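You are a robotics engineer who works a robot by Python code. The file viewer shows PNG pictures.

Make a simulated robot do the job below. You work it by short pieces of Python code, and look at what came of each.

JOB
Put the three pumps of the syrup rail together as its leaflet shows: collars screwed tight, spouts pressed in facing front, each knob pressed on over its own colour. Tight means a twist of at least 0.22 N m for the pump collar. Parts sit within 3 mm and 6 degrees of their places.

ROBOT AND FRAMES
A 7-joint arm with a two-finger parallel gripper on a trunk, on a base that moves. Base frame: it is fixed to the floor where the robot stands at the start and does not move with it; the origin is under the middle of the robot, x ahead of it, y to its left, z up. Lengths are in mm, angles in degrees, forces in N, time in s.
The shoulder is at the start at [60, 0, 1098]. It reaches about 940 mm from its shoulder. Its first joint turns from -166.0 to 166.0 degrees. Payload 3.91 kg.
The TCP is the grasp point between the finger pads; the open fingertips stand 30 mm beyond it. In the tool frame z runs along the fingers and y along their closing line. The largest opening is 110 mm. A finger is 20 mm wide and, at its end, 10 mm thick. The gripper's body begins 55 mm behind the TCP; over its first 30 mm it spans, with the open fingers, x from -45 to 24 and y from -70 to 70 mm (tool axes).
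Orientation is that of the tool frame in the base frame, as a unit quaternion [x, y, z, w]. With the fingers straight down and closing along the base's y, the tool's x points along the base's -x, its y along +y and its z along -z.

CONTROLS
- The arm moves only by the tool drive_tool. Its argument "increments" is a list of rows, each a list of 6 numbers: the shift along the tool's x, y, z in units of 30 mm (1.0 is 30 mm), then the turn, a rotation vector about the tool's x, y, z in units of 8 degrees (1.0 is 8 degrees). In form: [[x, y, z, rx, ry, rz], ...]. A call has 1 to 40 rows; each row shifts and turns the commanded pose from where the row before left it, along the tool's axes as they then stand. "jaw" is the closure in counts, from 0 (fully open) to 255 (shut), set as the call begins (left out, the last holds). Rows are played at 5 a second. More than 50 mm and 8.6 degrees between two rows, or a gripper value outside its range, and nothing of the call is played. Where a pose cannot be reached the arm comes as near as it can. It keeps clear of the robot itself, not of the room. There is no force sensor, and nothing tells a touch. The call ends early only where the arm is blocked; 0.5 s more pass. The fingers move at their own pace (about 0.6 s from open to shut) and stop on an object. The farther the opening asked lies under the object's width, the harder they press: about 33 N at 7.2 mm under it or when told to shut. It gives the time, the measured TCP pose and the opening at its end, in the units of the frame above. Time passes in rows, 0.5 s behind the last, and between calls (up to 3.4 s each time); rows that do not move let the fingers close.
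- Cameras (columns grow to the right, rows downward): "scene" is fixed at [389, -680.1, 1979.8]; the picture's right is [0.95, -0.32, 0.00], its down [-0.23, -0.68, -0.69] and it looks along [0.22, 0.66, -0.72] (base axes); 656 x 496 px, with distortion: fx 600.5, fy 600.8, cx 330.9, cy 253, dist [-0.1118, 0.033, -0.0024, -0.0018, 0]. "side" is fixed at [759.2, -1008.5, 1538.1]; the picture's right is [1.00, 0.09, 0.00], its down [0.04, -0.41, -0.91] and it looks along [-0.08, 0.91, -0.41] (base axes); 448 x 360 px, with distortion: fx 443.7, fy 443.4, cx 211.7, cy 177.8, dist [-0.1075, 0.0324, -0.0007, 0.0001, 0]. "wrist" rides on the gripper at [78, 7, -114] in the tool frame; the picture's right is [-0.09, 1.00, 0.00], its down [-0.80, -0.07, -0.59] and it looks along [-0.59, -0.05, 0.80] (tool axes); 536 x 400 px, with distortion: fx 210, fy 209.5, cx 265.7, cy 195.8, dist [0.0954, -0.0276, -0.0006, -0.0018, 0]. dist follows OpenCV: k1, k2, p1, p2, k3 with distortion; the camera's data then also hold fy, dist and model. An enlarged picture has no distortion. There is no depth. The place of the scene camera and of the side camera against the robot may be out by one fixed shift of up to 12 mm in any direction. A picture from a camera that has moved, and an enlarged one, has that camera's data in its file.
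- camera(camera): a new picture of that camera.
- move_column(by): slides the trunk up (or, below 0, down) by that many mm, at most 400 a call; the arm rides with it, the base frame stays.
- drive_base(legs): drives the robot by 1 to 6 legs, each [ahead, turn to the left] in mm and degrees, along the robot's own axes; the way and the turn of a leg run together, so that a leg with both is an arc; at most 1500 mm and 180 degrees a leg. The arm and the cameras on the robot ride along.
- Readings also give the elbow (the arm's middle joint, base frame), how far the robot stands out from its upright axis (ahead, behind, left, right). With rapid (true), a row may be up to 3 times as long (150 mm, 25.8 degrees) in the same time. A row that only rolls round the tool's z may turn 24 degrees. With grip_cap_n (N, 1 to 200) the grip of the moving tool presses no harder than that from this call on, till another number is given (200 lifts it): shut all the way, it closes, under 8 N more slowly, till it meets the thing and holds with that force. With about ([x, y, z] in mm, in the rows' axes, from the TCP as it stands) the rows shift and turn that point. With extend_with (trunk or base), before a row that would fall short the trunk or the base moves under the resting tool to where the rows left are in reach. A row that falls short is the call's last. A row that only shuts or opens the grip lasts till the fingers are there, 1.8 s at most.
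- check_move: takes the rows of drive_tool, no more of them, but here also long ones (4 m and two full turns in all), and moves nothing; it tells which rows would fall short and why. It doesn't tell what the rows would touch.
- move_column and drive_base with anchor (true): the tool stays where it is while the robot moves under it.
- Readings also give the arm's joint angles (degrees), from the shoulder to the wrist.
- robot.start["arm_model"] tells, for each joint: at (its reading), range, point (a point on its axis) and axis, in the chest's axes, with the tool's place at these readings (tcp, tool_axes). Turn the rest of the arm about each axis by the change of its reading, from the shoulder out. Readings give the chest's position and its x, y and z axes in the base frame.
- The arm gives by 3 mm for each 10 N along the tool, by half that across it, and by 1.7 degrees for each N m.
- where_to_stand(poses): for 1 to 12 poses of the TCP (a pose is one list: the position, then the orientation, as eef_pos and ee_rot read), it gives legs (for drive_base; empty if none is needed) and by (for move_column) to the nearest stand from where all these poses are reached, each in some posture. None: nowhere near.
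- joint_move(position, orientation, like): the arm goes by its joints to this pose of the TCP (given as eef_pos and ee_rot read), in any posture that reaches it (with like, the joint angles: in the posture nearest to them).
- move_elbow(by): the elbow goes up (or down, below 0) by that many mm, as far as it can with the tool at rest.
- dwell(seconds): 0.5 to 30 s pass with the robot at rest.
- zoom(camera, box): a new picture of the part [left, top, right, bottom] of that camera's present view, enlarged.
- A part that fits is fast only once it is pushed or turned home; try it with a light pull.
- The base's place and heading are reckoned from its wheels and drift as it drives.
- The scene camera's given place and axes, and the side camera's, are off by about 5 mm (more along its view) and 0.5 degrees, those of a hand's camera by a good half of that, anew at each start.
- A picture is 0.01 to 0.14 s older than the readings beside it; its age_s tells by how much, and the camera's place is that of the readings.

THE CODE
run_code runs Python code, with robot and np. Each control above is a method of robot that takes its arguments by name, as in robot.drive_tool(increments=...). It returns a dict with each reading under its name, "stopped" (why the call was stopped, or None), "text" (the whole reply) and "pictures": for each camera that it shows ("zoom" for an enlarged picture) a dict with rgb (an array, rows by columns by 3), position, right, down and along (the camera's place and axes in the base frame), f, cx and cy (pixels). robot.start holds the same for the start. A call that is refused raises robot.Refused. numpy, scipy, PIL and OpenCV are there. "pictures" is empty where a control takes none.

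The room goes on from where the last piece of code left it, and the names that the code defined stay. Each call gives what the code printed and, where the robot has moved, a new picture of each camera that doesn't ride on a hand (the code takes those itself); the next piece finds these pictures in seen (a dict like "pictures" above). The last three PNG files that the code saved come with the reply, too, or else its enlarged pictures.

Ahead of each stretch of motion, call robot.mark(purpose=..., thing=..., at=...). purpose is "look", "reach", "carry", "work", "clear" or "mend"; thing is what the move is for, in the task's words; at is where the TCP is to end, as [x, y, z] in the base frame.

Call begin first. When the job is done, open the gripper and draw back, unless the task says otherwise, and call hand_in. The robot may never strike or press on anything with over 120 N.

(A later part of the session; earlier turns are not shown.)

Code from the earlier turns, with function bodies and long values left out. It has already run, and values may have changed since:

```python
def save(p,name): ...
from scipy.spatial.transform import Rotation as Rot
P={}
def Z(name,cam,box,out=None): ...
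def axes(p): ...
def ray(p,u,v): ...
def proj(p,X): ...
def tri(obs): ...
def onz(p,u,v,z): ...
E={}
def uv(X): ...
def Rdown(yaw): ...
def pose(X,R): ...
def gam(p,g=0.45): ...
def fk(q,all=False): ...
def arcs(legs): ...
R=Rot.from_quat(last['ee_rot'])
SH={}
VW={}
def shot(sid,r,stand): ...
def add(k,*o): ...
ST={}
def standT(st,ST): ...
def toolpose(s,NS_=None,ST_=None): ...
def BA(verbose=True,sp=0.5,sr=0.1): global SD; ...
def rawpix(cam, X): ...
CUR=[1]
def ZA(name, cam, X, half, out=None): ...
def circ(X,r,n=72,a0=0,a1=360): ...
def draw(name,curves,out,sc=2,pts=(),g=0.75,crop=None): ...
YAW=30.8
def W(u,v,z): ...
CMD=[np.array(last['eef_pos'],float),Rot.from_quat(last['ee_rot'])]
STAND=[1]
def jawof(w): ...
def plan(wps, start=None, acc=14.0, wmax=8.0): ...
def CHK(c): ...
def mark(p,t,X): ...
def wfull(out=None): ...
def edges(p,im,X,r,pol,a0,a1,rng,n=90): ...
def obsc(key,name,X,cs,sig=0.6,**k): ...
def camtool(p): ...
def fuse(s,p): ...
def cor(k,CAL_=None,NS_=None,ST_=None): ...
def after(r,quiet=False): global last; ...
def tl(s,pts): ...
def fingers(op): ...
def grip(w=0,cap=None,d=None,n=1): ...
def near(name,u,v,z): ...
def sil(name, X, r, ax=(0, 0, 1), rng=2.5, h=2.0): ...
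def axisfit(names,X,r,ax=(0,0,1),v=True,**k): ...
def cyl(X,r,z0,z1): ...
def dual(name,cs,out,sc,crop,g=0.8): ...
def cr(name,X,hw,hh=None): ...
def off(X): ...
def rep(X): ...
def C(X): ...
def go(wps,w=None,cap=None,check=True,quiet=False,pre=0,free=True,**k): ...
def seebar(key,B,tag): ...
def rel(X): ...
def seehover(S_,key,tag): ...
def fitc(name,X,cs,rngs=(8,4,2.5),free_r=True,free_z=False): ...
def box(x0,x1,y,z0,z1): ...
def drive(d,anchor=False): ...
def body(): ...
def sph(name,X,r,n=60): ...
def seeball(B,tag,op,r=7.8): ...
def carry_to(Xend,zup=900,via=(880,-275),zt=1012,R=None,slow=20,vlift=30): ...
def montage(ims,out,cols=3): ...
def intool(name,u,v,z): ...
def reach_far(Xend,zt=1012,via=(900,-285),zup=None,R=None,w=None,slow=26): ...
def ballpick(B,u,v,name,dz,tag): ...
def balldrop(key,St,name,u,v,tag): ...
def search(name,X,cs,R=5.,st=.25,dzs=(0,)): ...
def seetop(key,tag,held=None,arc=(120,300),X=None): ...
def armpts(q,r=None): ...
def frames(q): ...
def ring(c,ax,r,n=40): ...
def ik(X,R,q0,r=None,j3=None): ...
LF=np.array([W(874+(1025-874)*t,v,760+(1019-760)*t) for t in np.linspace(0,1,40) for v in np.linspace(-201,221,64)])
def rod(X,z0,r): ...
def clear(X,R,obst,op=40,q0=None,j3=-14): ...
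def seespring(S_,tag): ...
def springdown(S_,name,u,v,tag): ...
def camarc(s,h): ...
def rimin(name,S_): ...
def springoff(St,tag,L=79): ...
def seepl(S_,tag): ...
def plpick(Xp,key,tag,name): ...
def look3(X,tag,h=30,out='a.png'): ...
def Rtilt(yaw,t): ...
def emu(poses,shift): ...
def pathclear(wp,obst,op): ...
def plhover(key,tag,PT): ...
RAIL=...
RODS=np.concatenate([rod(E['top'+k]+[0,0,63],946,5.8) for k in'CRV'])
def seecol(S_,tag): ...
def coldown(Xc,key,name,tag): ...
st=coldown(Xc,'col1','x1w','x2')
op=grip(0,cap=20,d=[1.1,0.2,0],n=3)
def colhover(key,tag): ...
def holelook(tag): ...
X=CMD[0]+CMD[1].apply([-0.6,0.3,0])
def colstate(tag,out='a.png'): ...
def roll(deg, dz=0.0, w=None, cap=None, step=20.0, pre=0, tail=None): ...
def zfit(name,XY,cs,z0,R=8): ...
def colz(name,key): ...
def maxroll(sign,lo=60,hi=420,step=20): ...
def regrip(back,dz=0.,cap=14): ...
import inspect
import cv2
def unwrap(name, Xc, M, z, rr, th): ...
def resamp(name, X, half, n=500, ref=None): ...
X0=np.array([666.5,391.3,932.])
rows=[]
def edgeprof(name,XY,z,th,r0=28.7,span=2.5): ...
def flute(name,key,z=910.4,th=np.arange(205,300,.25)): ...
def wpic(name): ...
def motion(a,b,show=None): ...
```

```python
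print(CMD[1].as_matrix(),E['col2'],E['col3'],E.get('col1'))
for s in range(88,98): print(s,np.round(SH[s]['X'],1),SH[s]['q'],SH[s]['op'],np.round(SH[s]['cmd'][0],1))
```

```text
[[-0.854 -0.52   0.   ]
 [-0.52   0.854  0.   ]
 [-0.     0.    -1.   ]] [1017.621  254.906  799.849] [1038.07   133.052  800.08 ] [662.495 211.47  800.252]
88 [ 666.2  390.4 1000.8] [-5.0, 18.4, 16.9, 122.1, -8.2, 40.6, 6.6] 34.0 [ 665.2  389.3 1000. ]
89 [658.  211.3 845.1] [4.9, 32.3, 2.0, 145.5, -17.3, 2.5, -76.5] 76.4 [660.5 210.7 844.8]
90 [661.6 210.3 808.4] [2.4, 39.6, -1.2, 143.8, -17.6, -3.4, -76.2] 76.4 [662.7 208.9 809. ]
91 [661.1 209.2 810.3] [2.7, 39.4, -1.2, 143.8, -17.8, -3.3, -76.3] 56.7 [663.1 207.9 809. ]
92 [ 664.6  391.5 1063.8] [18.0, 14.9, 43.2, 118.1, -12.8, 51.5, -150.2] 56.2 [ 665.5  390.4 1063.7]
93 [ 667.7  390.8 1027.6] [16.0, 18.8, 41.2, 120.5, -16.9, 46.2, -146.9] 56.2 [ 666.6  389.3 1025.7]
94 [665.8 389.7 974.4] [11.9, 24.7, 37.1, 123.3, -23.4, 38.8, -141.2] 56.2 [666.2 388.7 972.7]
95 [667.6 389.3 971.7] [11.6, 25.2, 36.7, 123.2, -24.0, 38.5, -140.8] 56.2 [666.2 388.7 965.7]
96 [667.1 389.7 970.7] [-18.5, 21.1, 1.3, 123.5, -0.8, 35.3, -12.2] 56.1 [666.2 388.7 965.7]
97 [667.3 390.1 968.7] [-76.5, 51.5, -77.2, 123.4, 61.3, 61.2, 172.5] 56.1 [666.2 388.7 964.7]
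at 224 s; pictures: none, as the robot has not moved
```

```python
print({k:np.round(np.r_[uv(v)],0).tolist() for k,v in E.items() if np.ndim(v)==1 and len(v)==3})
H=C(E['col2']+[0,0,46]);print(H,CMD[0])
OB=dict(LF=LF,RAIL=RAIL,RODS=RODS)
for yw in (60,90):
    wp=[(CMD[0]+[0,0,95],None,30,25),(C(W(880,-270,1040)),Rdown(YAW+yw*.6),45,90),(H+[0,0,40],Rdown(YAW+yw),40,30),(H,None,20)]
    pathclear(wp,OB,76)
```

```text
{'sockC': [774.0, 266.0, 922.0], 'sockR': [774.0, 130.0, 922.0], 'sockV': [774.0, -5.0, 922.0], 'nipC': [692.0, 265.0, 926.0], 'nipR': [692.0, 130.0, 926.0], 'nipV': [692.0, -5.0, 926.0], 'cFL': [659.0, 338.0, 908.0], 'cBL': [829.0, 340.0, 907.0], 'cFR': [659.0, -80.0, 908.0], 'cBR': [829.0, -79.0, 907.0], 'bar1': [763.0, -168.0, 897.0], 'bar2': [607.0, -245.0, 898.0], 'bar3': [597.0, -357.0, 898.0], 'col1': [677.0, -158.0, 800.0], 'col2': [1005.0, -302.0, 800.0], 'col3': [960.0, -417.0, 800.0], 'kV': [828.0, -161.0, 786.0], 'kC': [919.0, -341.0, 785.0], 'kR': [834.0, -427.0, 786.0], 'spr1': [591.0, -137.0, 828.0], 'spr2': [1075.0, -240.0, 827.0], 'spr3': [893.0, -409.0, 828.0], 'pl2': [1110.0, -159.0, 881.0], 'pl3': [1127.0, -230.0, 881.0], 'b1': [1100.0, -312.0, 773.0], 'b2': [1106.0, -367.0, 772.0], 'b3': [1113.0, -421.0, 772.0], 'pl1': [581.0, 218.0, 882.0], 'trayc': [685.0, -378.0, 779.0], 'trayb': [681.0, -375.0, 762.0], 'vFR': [665.0, -59.0, 906.0], 'vBR': [674.0, -60.0, 909.0], 'vFL': [663.0, 50.0, 907.0], 'vBL': [674.0, 51.0, 909.0], 'rFR': [663.0, 75.0, 908.0], 'rBR': [674.0, 75.0, 908.0], 'tray2': [844.0, -234.0, 779.0], 'tray3': [873.0, -308.0, 777.0], 'bar3b': [589.0, -304.0, 898.0], 'trayd': [657.0, -304.0, 777.0], 'rFL': [663.0, 185.0, 908.0], 'rBL': [674.0, 184.0, 908.0], 'topC': [773.0, 265.0, 946.0], 'topR': [773.0, 131.0, 946.0], 'btFL':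 [1079.0, -289.0, 764.0], 'btBL': [1118.0, -285.0, 765.0], 'btBR': [1135.0, -444.0, 765.0], 'btFR': [1095.0, -448.0, 765.0], 'foot': [1060.0, -203.0, 759.0], 'topV': [773.0, -5.0, 946.0]}
[1017.242  253.022  845.952] [666.245 388.747 961.018]
18 {'LF': ('box', 47, array([ 974., -296.,  922.])), 'RAIL': ('fing', 36, array([771.,  -7., 975.])), 'RODS': ('fing', 13, array([ 791.,  -56., 1053.]))} [  3.  63. -21.  71.  24.  51. -90.] every row is in reach
18 {'LF': ('box', 52, array([ 970., -295.,  926.])), 'RAIL': ('fing', 37, array([771.,  -7., 976.])), 'RODS': ('fing', 13, array([ 791.,  -57., 1053.]))} [   3.   63.  -21.   71.   24.   51. -120.] every row is in reach
at 224 s; pictures: scene, side
```

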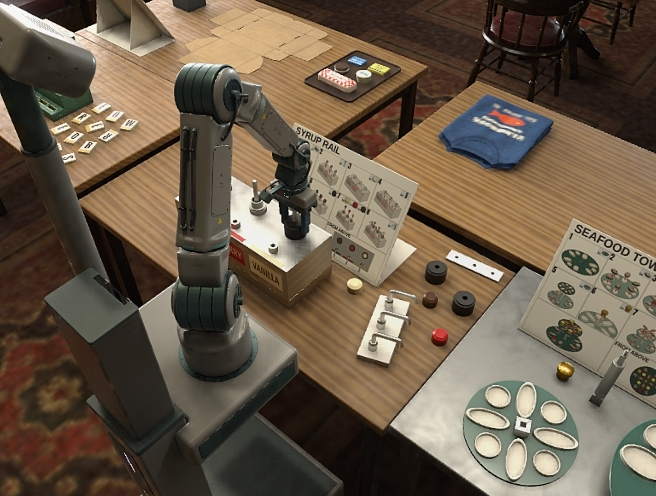

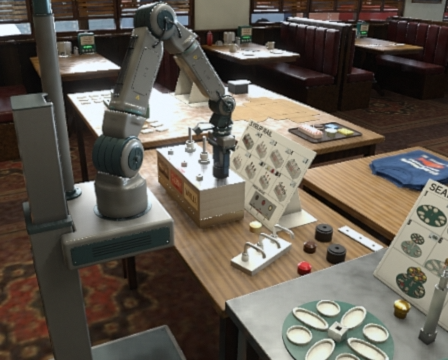

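```python
mark('reach','collar for the cherry pump',H)
wp=[(CMD[0]+[0,0,104],None,30,25),(C(W(880,-270,1045)),Rdown(YAW+42),45,90),(H+[0,0,40],Rdown(YAW+70),40,30),(H,None,20)]
go(wp,w=76,cap=200,pre=2)
Xc2=seecol(E['col2'],'k2')
ZA('v11s','scene',X0,45);ZA('v11d','side',X0,45);print(flute('v11s','V',th=np.arange(200,290,.25))[1:],colz('v11d','V'))
```

```text
shot 109 t 228.3 None pos [1016.3  252.3  843.8] uv [1002.2 -303.6  843.8] err [-0.9 -0.7 -2.1] e-c [ 0.6  0.1 -0.7] rot [-0.11  0.18 -0.19] open 75.7 q [7.8, 61.0, -11.9, 70.9, 13.6, 49.6, -92.9] chest z 1098.1
collar [1016.79   253.304  799.849] [-0.831 -1.602  0.   ] in tool [ 1.301  0.477 43.994] by size [ 1.405  0.487 43.735]
(-7.24, 0.139, 28.791) (np.float64(910.1), np.float64(951.25))
at 228 s; pictures: scene, side, a.png
```

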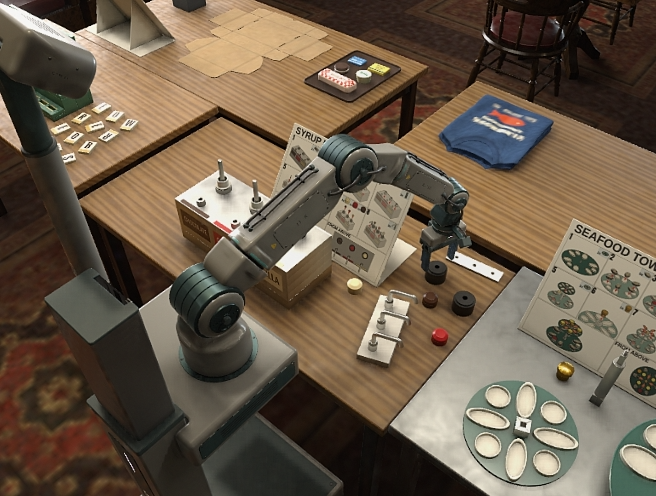

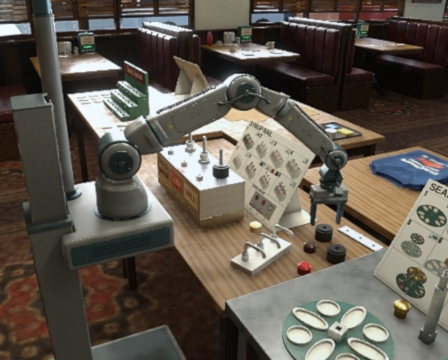

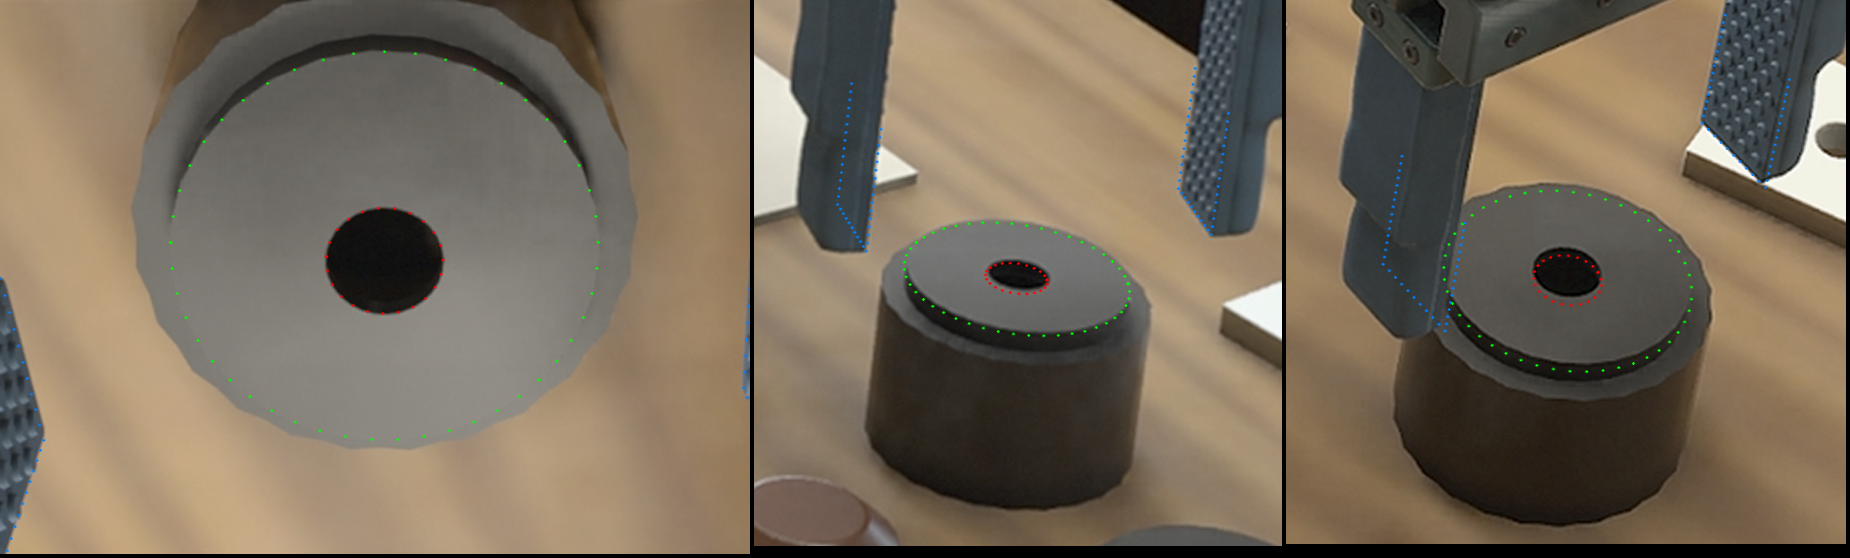

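```python
mark('reach','collar for the cherry pump',C(E['col2']+[0,0,9]))
st=coldown(Xc2,'col2','k2w','k3');print(st)
```

```text
Traceback (most recent call last):
  File "code126", line 2, in <module>
    st=coldown(Xc2,'col2','k2w','k3');print(st)
  File "code103", line 3, in coldown
    add(key,(name,*proj(cor(name),Xc)[0],1.))
    ~~~^^^^^^^^^^^^^^^^^^^^^^^^^^^^^^^^^^^^^^
  File "code15", line 13, in add
    for a in o: OB.append((k,a[0],float(a[1]),float(a[2]),a[3] if len(a)>3 else 1.0))
                ^^^^^^^^^
AttributeError: 'dict' object has no attribute 'append'
at 228 s; pictures: none, as the robot has not moved
```

```python
OBST=OB;OB=[]
st=coldown(Xc2,'col2','k2w','k3');print(st)
```

```text
shot 110 t 229.6 None pos [1016.4  250.3  809.3] uv [1001.3 -305.4  809.3] err [-0.6 -1.6 -1.7] e-c [-0.8  0.6  0.2] rot [-0.03  0.24 -0.19] open 75.7 q [8.4, 64.4, -11.1, 70.0, 13.7, 47.0, -93.1] chest z 1098.1
collar [1016.785  253.146  799.849] [-0.005 -0.158  0.   ] in tool [-0.501  0.365  9.445] by size [-0.466  0.37   9.371]
[-0.501  0.365  9.445]
at 230 s; pictures: scene, side, a.png
```

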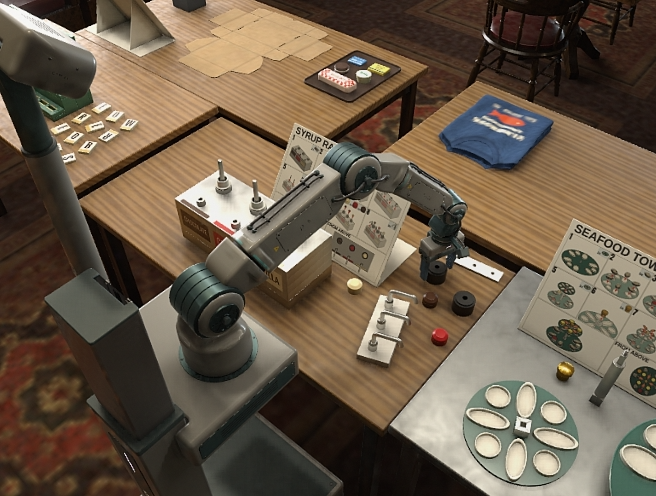

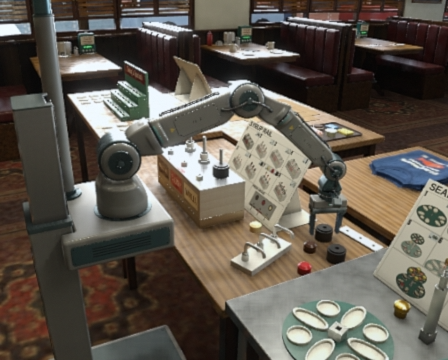

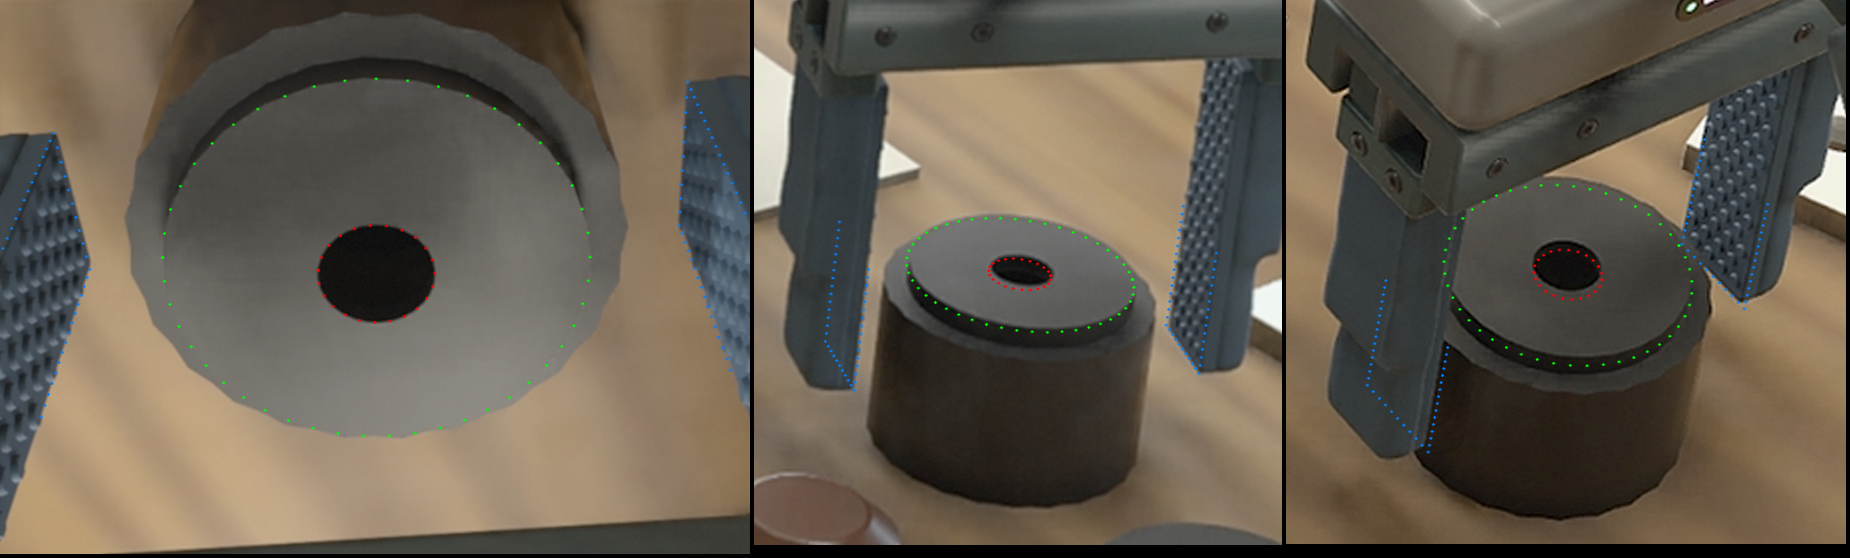

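```python
op=grip(0,cap=20,n=1);assert 54<op<60
HR=C(E['topR']+[0,0,119.7]);print(HR)
wp=[(CMD[0]+[0,0,60],None,30,25),(C(W(880,-250,1065)),Rdown(YAW+125),45,90),(C(W(775,40,1090)),Rdown(YAW+190),45,50),(HR+[0,0,14],Rdown(YAW+210),30,12),(HR,None,14)]
pathclear(wp,OBST,57)
rows,_=plan(wp);X,R=CMD[0].copy(),CMD[1]
for r in rows:
    X=X+R.apply(np.array(r[:3])*30);R=R*Rot.from_rotvec(np.radians(np.array(r[3:])*8));print(np.round(uv(X)),end=' ')
```

```text
shot 111 t 230.7 None pos [1016.5  250.6  808.8] uv [1001.5 -305.2  808.8] err [-0.5 -1.3 -2.1] e-c [-0.8  0.6  0.1] rot [-0.03  0.24 -0.19] open 53.1 q [8.4, 64.5, -11.1, 69.9, 13.7, 47.0, -93.0] chest z 1098.1
Traceback (most recent call last):
  File "code128", line 1, in <module>
    op=grip(0,cap=20,n=1);assert 54<op<60
                                 ^^^^^^^^
AssertionError
at 231 s; pictures: scene, side
```

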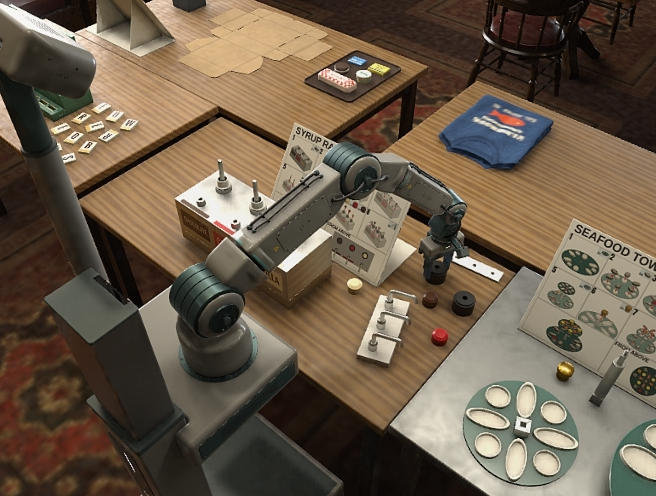

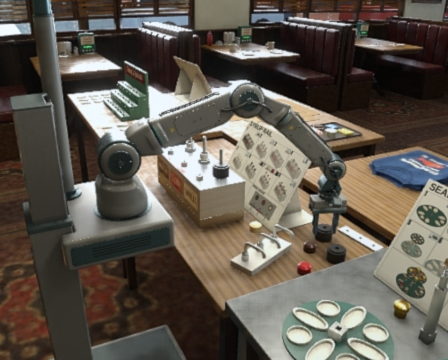

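```python
colstate('k4')
HR=C(E['topR']+[0,0,119.7]);print(HR)
wp=[(CMD[0]+[0,0,60],None,30,25),(C(W(880,-250,1065)),Rdown(YAW+125),45,90),(C(W(775,40,1090)),Rdown(YAW+190),45,50),(HR+[0,0,14],Rdown(YAW+210),30,12),(HR,None,14)]
pathclear(wp,OBST,57)
rows,_=plan(wp);X,R=CMD[0].copy(),CMD[1]
for r in rows:
    X=X+R.apply(np.array(r[:3])*30);R=R*Rot.from_rotvec(np.radians(np.array(r[3:])*8));print(np.round(uv(X)),end=' ')
```

```text
collar in tool [-0.352  0.155  9.821] world [1017.113  253.34   799.021]
[ 596.669  507.477 1063.714]
23 {'LF': ('box', 44, array([ 964., -288.,  931.])), 'RAIL': ('fing', 124, array([ 772.,  130., 1064.])), 'RODS': ('fing', 32, array([ 772.,  130., 1064.]))} [ -45.   20.  -11.  106.    5.   54. -179.] every row is in reach
[1003. -304.  826.] [1002. -304.  852.] [ 996. -302.  878.] [ 982. -295.  904.] [ 964. -288.  931.] [ 946. -280.  959.] [ 929. -273.  986.] [ 912. -264. 1012.] [ 896. -251. 1033.] [ 881. -233. 1050.] [ 866. -208. 1063.] [ 852. -178. 1070.] [ 840. -143. 1074.] [ 827. -109. 1076.] [ 815.  -74. 1079.] [ 802.  -39. 1082.] [ 790.   -5. 1085.] [ 780.   28. 1086.] [ 775.   56. 1086.] [ 773.   85. 1083.] [ 773.  113. 1080.] [ 772.  130. 1075.] [ 772.  130. 1064.]
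at 231 s; pictures: scene, side, a.png
```

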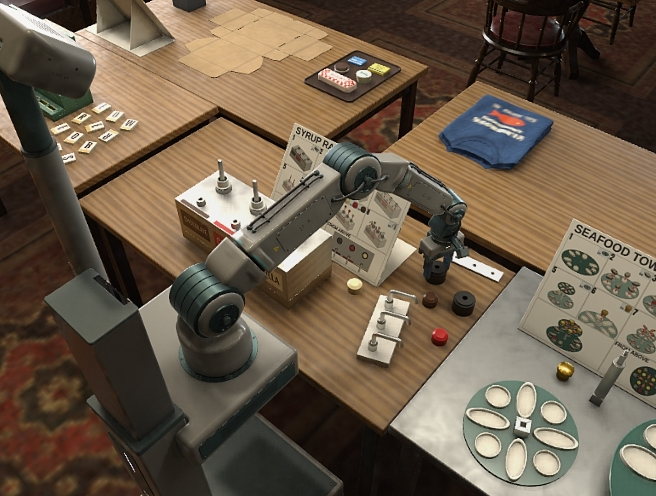

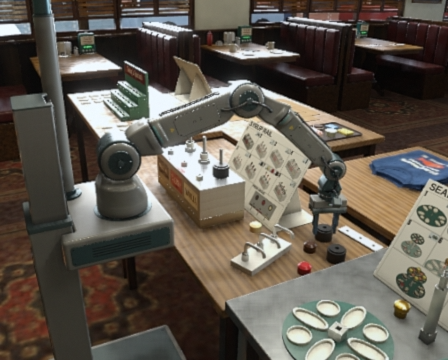

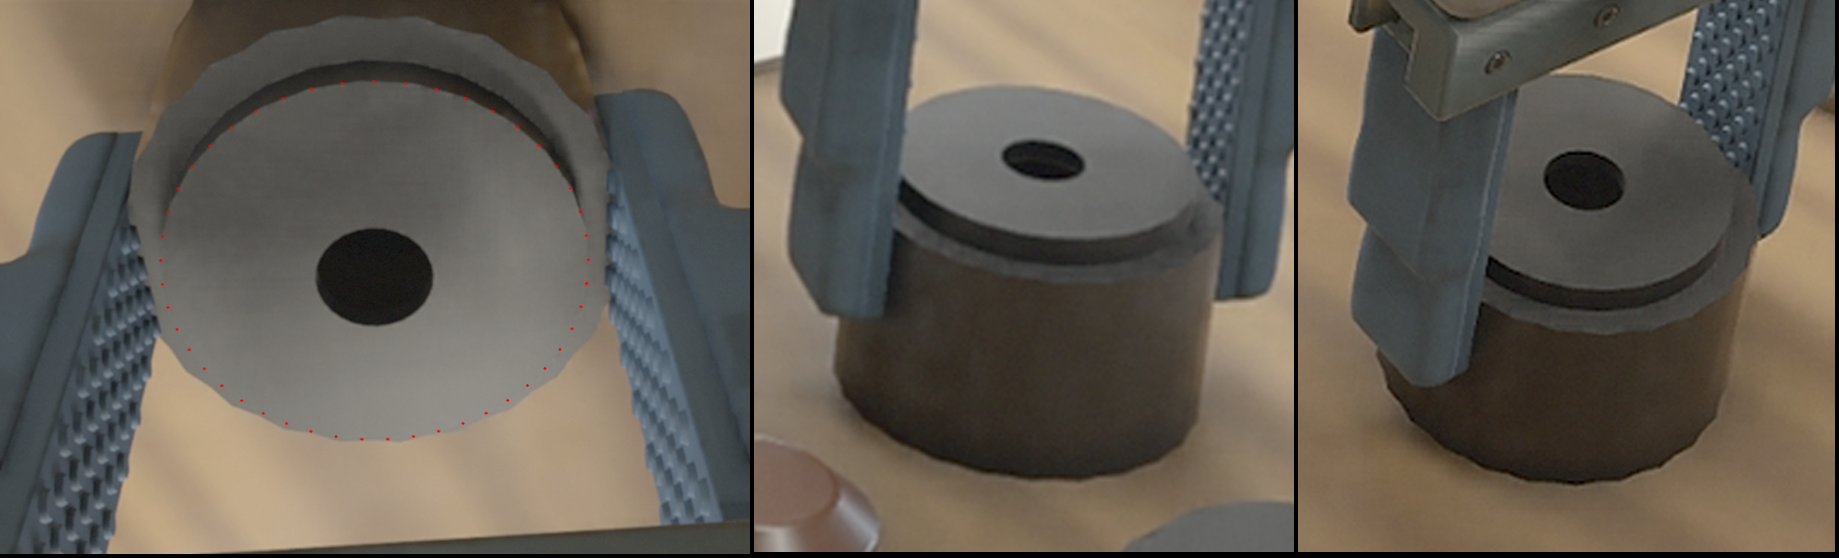

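```python
HR=HR+[0,0,2]
wp=[(CMD[0]+[0,0,60],None,30,25),(C(W(880,-250,1068)),Rdown(YAW+125),45,90),(C(W(775,40,1092)),Rdown(YAW+188),45,50),(HR+[0,0,14],Rdown(YAW+205),30,12),(HR,None,14)]
mark('carry','collar for the cherry pump',HR)
go(wp)
St,Xc=colhover('topR','k5')
```

```text
shot 112 t 235.9 None pos [ 595.7  507.8 1064.2] uv [ 771.7  131.2 1064.2] err [-0.9  0.3 -1.5] e-c [-0.9  0.4  0.4] rot [ 0.18  0.15 -0.12] open 53.1 q [-15.7, 20.9, 24.4, 106.2, -10.1, 54.8, -160.9] chest z 1097.7
topR [596.305 506.987 945.768] (330, 0.39) d [-0.688 -1.282  0.   ] in tool [ -0.774   1.922 118.427]
collar in tool [-0.098  0.118  9.286] collar - barrel [ -0.832   1.235 109.147]
at 236 s; pictures: scene, side, a.png
```

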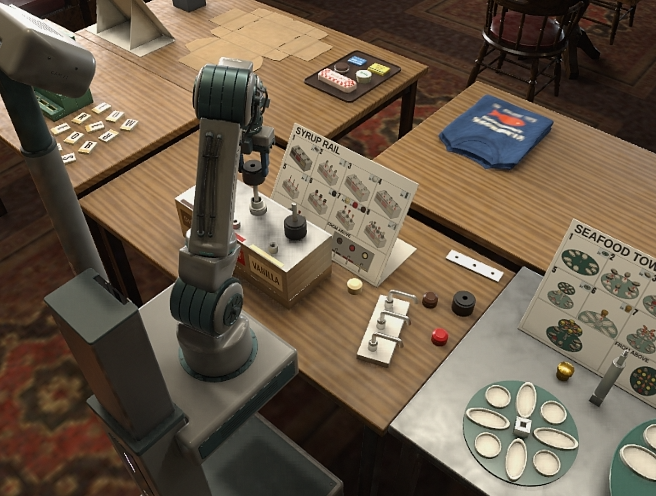

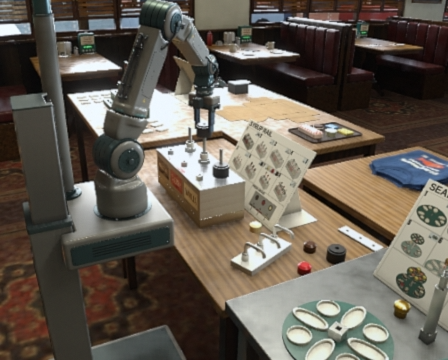

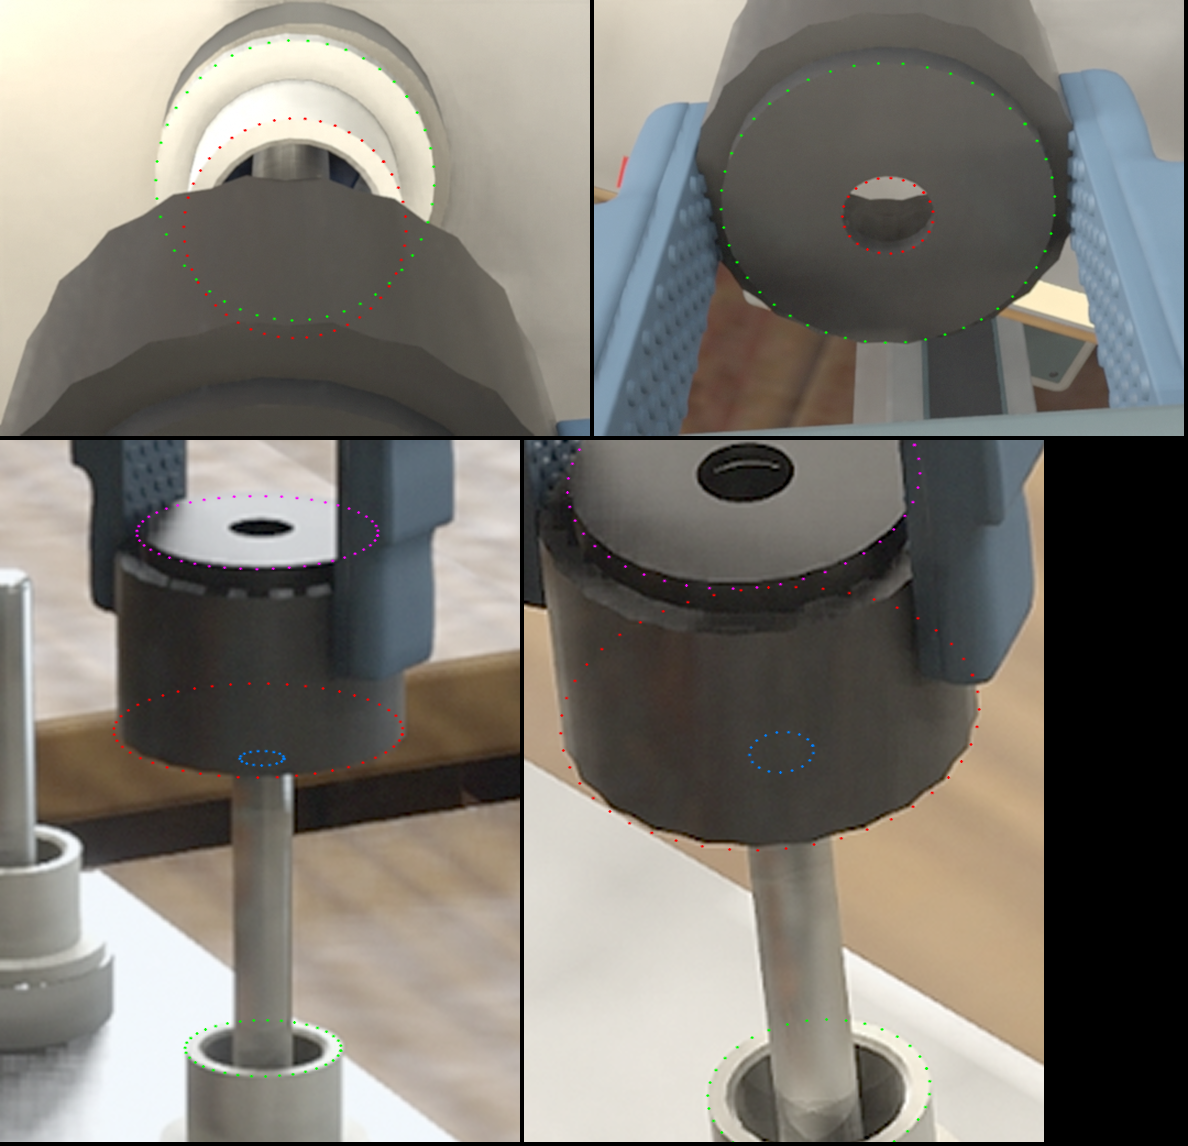

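```python
d=-(Xc-St)*[.8,.8,0];Rs,_=standT(STAND[0],ST);d=Rs.T@d
G=CMD[0]+d+[0,0,-38]
mark('carry','collar for the cherry pump',G)
go([(CMD[0]+d+[0,0,-12],None,14,4),(G,None,14)])
holelook('k6')
```

```text
shot 113 t 236.9 None pos [ 594.8  506.3 1028.2] uv [ 770.2  130.4 1028.2] err [-2.5 -0.2  0.5] e-c [-1.6  0.2  1. ] rot [ 0.18  0.16 -0.17] open 53.1 q [-16.4, 23.8, 23.8, 108.9, -12.1, 49.6, -159.2] chest z 1097.7
at 237 s; pictures: scene, side, a.png
```

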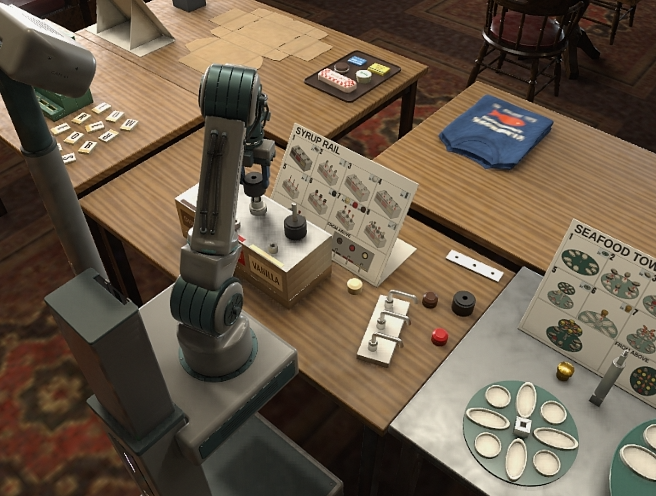

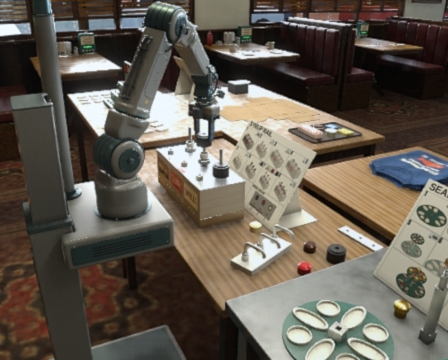

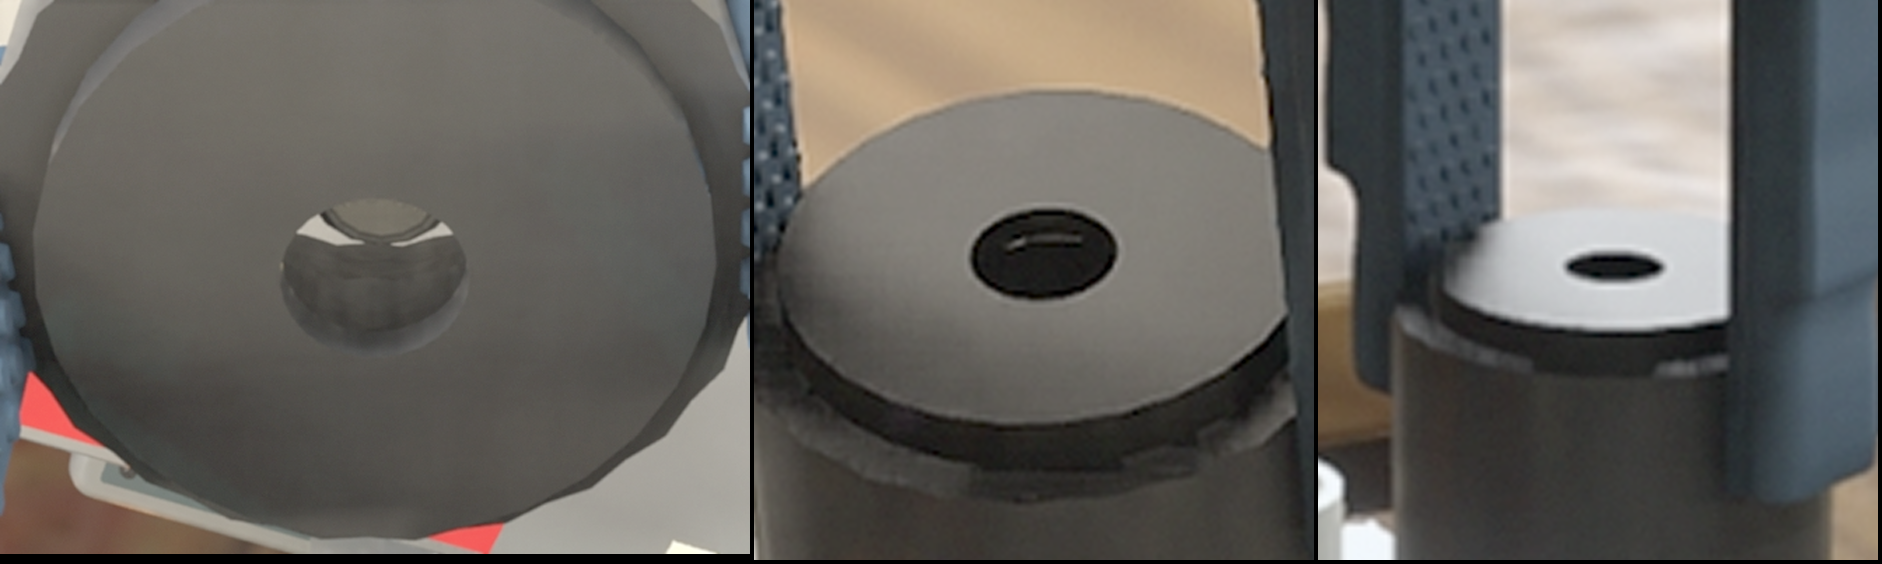

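```python
def rodinhole(tag):
    s=VW[tag+'w'][1];T,M=toolpose(s);n=tag+'w'
    Xc=fitc(n,T+M@[-.1,.1,9.3],[(6.55,0,1),(23.95,0,0)],rngs=(4,3,2),free_r=False,free_z=True)[0]
    print(s,'collar',Xc,M.T@(Xc-T),'cmd',SH[s]['cmd'][0])
    Xr=T+M@(M.T@(Xc-T)+[0,0,Xc[2]-1008.2])
    return draw(n,[circ(Xr,4.45,36),circ(Xr-[0,0,1.35],5.8,36),circ(Xc,6.55,36)],None,sc=4,crop=cr(n,Xc,110,100),g=.6)
print([k for k in P if VW.get(k,(0,0))[1]==93])
ims=[rodinhole('k6')]+[rodinhole(k[:-1]) for k in P if VW.get(k,(0,0))==('wrist',93) and k.endswith('w')]
montage(ims,'a.png')
```

```text
['wf93', 'x4w', 'x4s', 'x4d']
113 collar [ 594.467  506.582 1018.748] [-0.263  0.12   9.458] cmd [ 597.331  506.486 1027.714]
93 collar [ 667.228  391.123 1016.891] [-0.892  0.142 10.66 ] cmd [ 666.587  389.325 1025.718]
at 237 s; pictures: a.png
```

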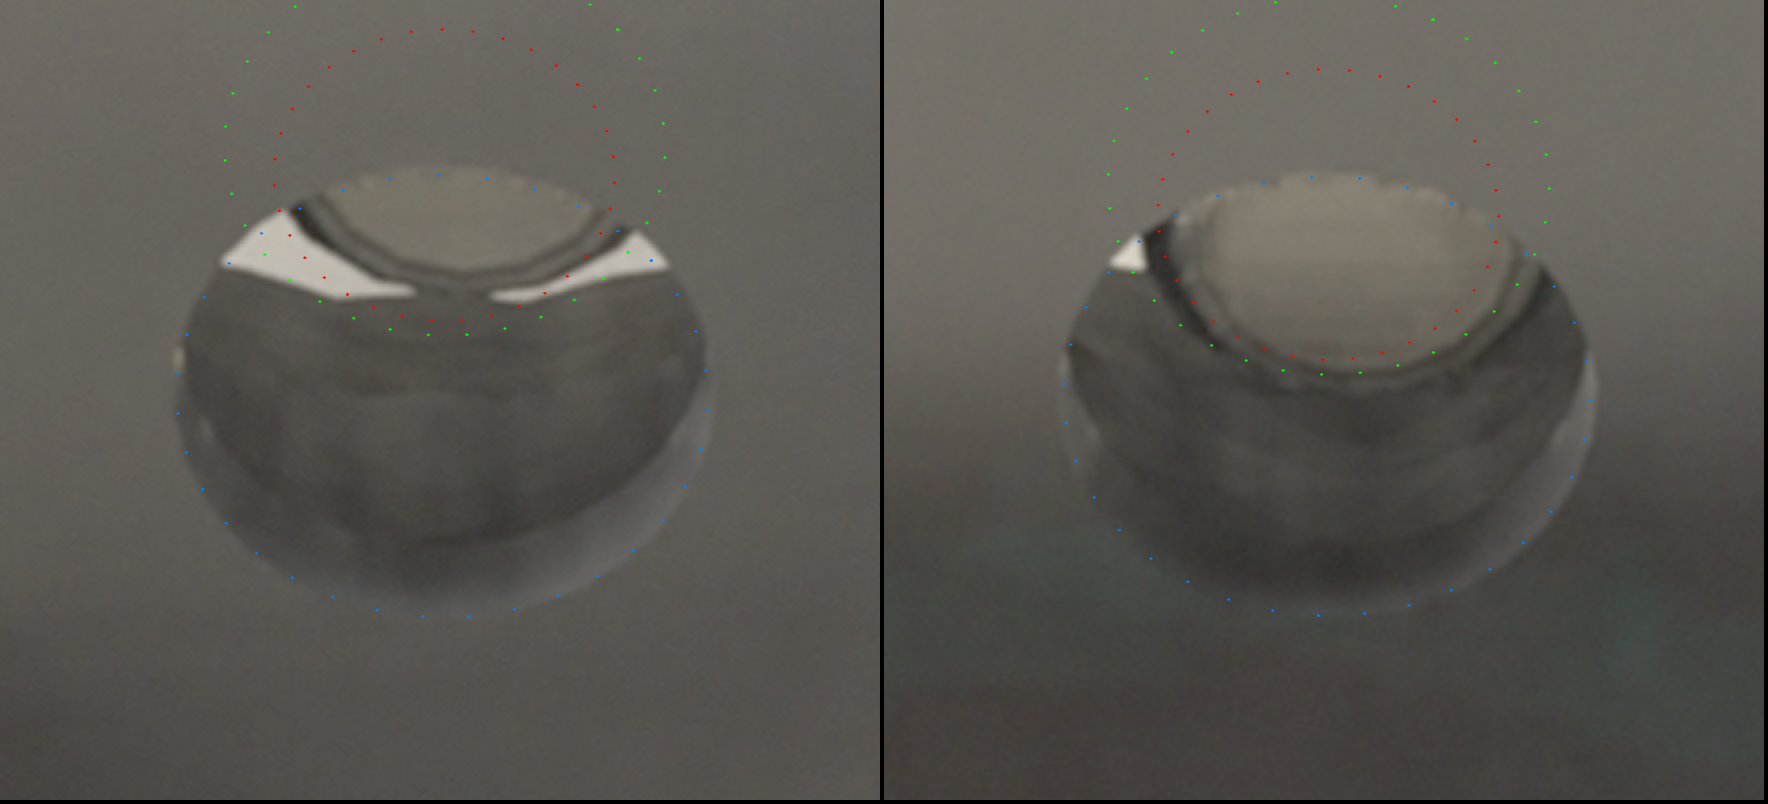

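```python
d=CMD[1].apply([1.1,.45,0]);G=CMD[0]+d;G2=np.r_[G[:2],965.]
mark('carry','collar for the cherry pump',np.r_[G[:2],970.5])
go([(G+[0,0,-3],None,8,1.5),(G+[0,0,-19],None,9)])
holelook('k7')
```

```text
shot 114 t 237.9 None pos [ 599.3  507.4 1010.2] uv [ 774.6  129.  1010.2] err [1.  0.2 1.5] e-c [-1.6  0.8 -1.2] rot [ 0.26  0.2  -0.15] open 53.1 q [-16.6, 25.7, 23.3, 109.6, -13.2, 47.1, -158.6] chest z 1097.7
at 238 s; pictures: scene, side, a.png
```

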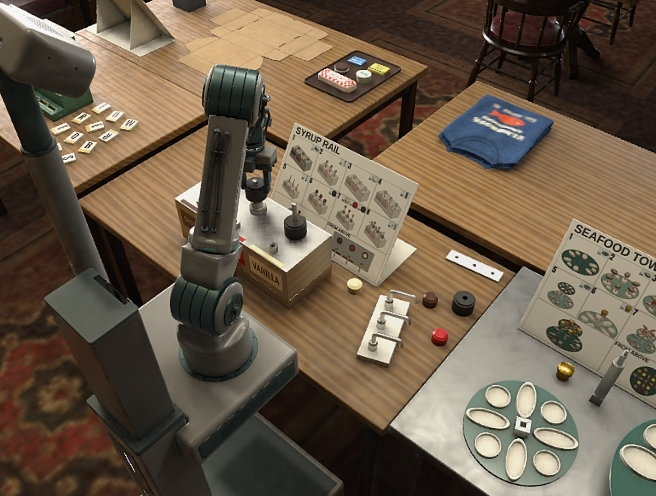

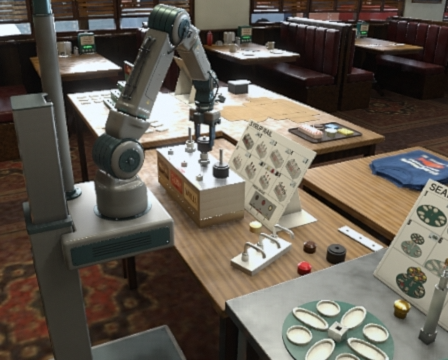

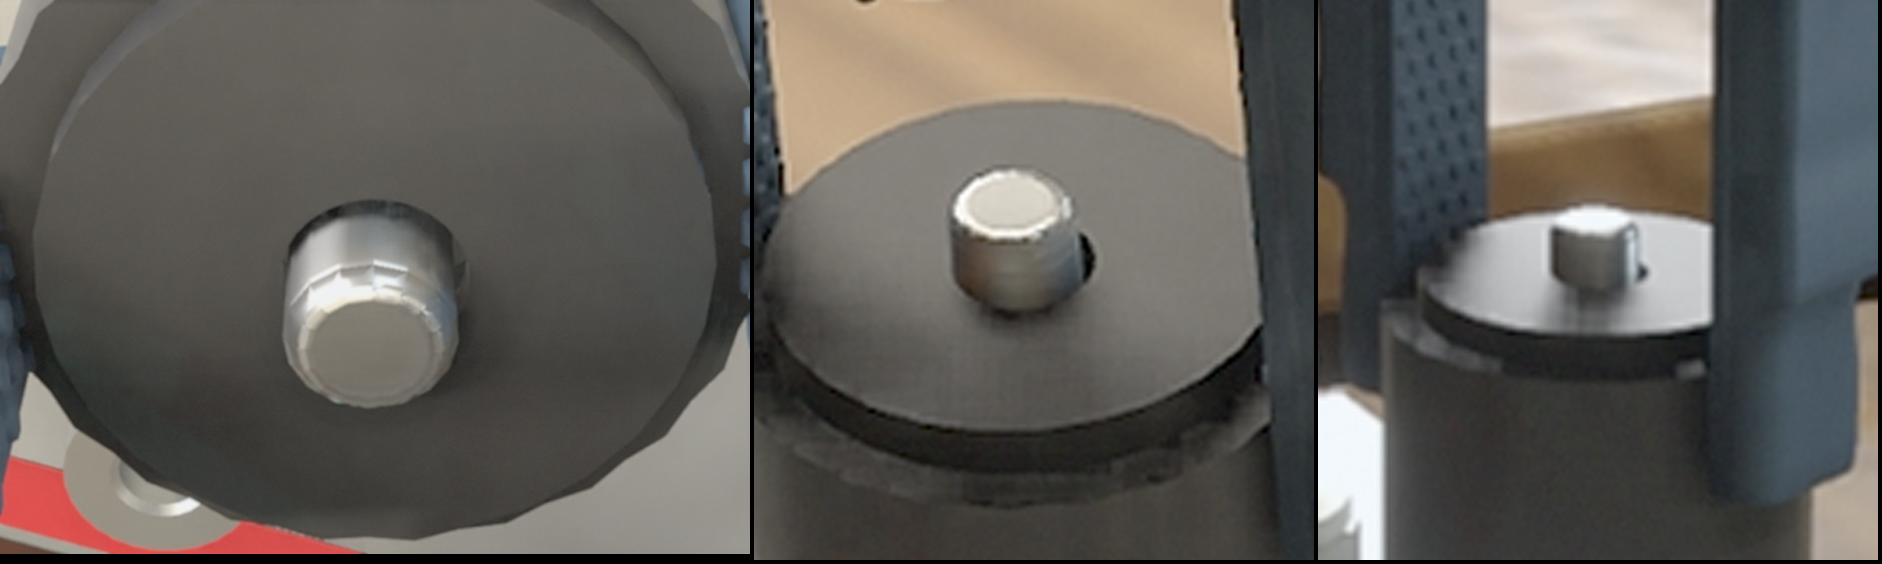

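```python
G=CMD[0]+CMD[1].apply([-.2,-.5,0]);G[2]=965.
go([(G+[0,0,12],None,14,3),(G,None,6)],free=False)
colstate('k8','b.png');print(colz('k8d','R'),maxroll(1,lo=300))
```

```text
shot 115 t 239.2 None pos [597.9 505.8 970.2] uv [772.6 128.3 970.2] err [ 0.1 -1.5  5.2] e-c [-0.8  0.4  0.1] rot [ 0.42  0.   -0.2 ] open 53.2 q [-17.8, 29.6, 21.9, 111.4, -16.0, 41.6, -156.2] chest z 1097.7
collar in tool [-0.331  0.115  9.466] world [597.554 506.058 960.781]
410 would fall short: row 21 (row 21: joint 7 at its end (1 is at the shoulder); short by 1.0 mm and 8.0 degrees; another posture of the arm reaches the last pose; 
(np.float64(919.15), np.float64(960.95)) 400
at 239 s; pictures: scene, side, b.png
```

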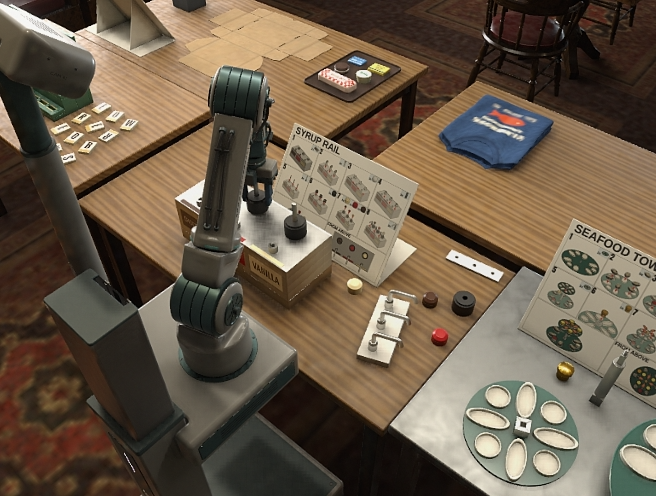

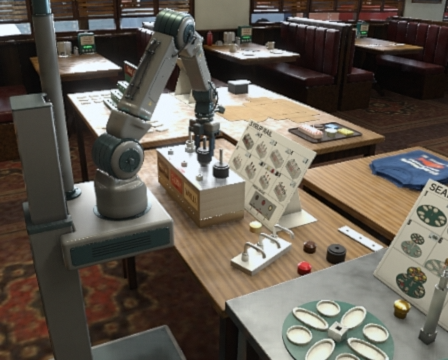

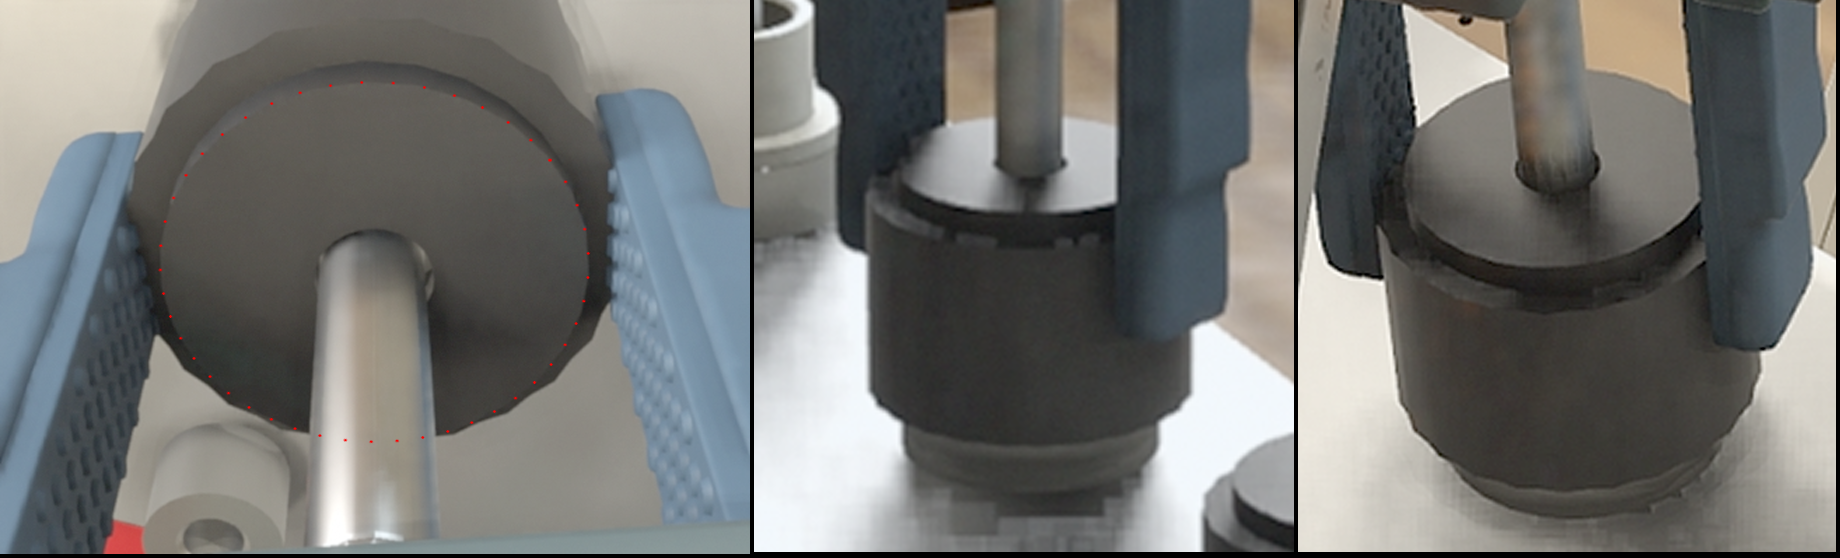

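```python
mark('work','collar of the cherry pump',[597.5,507,967.5])
roll(360,dz=1.0,step=21)
colstate('k9');print(colz('k9d','R'))
```

```text
shot 116 t 243.4 None pos [597.8 505.7 967.8] uv [772.5 128.3 967.8] err [ 0.1 -1.5  3.8] e-c [0.3 0.3 1.3] rot [-0.13  0.16  0.28] open 52.7 q [-81.5, 47.3, -63.9, 111.1, 51.9, 57.2, 146.5] chest z 1097.3
collar in tool [-0.585  0.107  9.415] world [597.316 505.73  958.34 ]
(np.float64(905.4), np.float64(958.1))
at 243 s; pictures: scene, side, a.png
```

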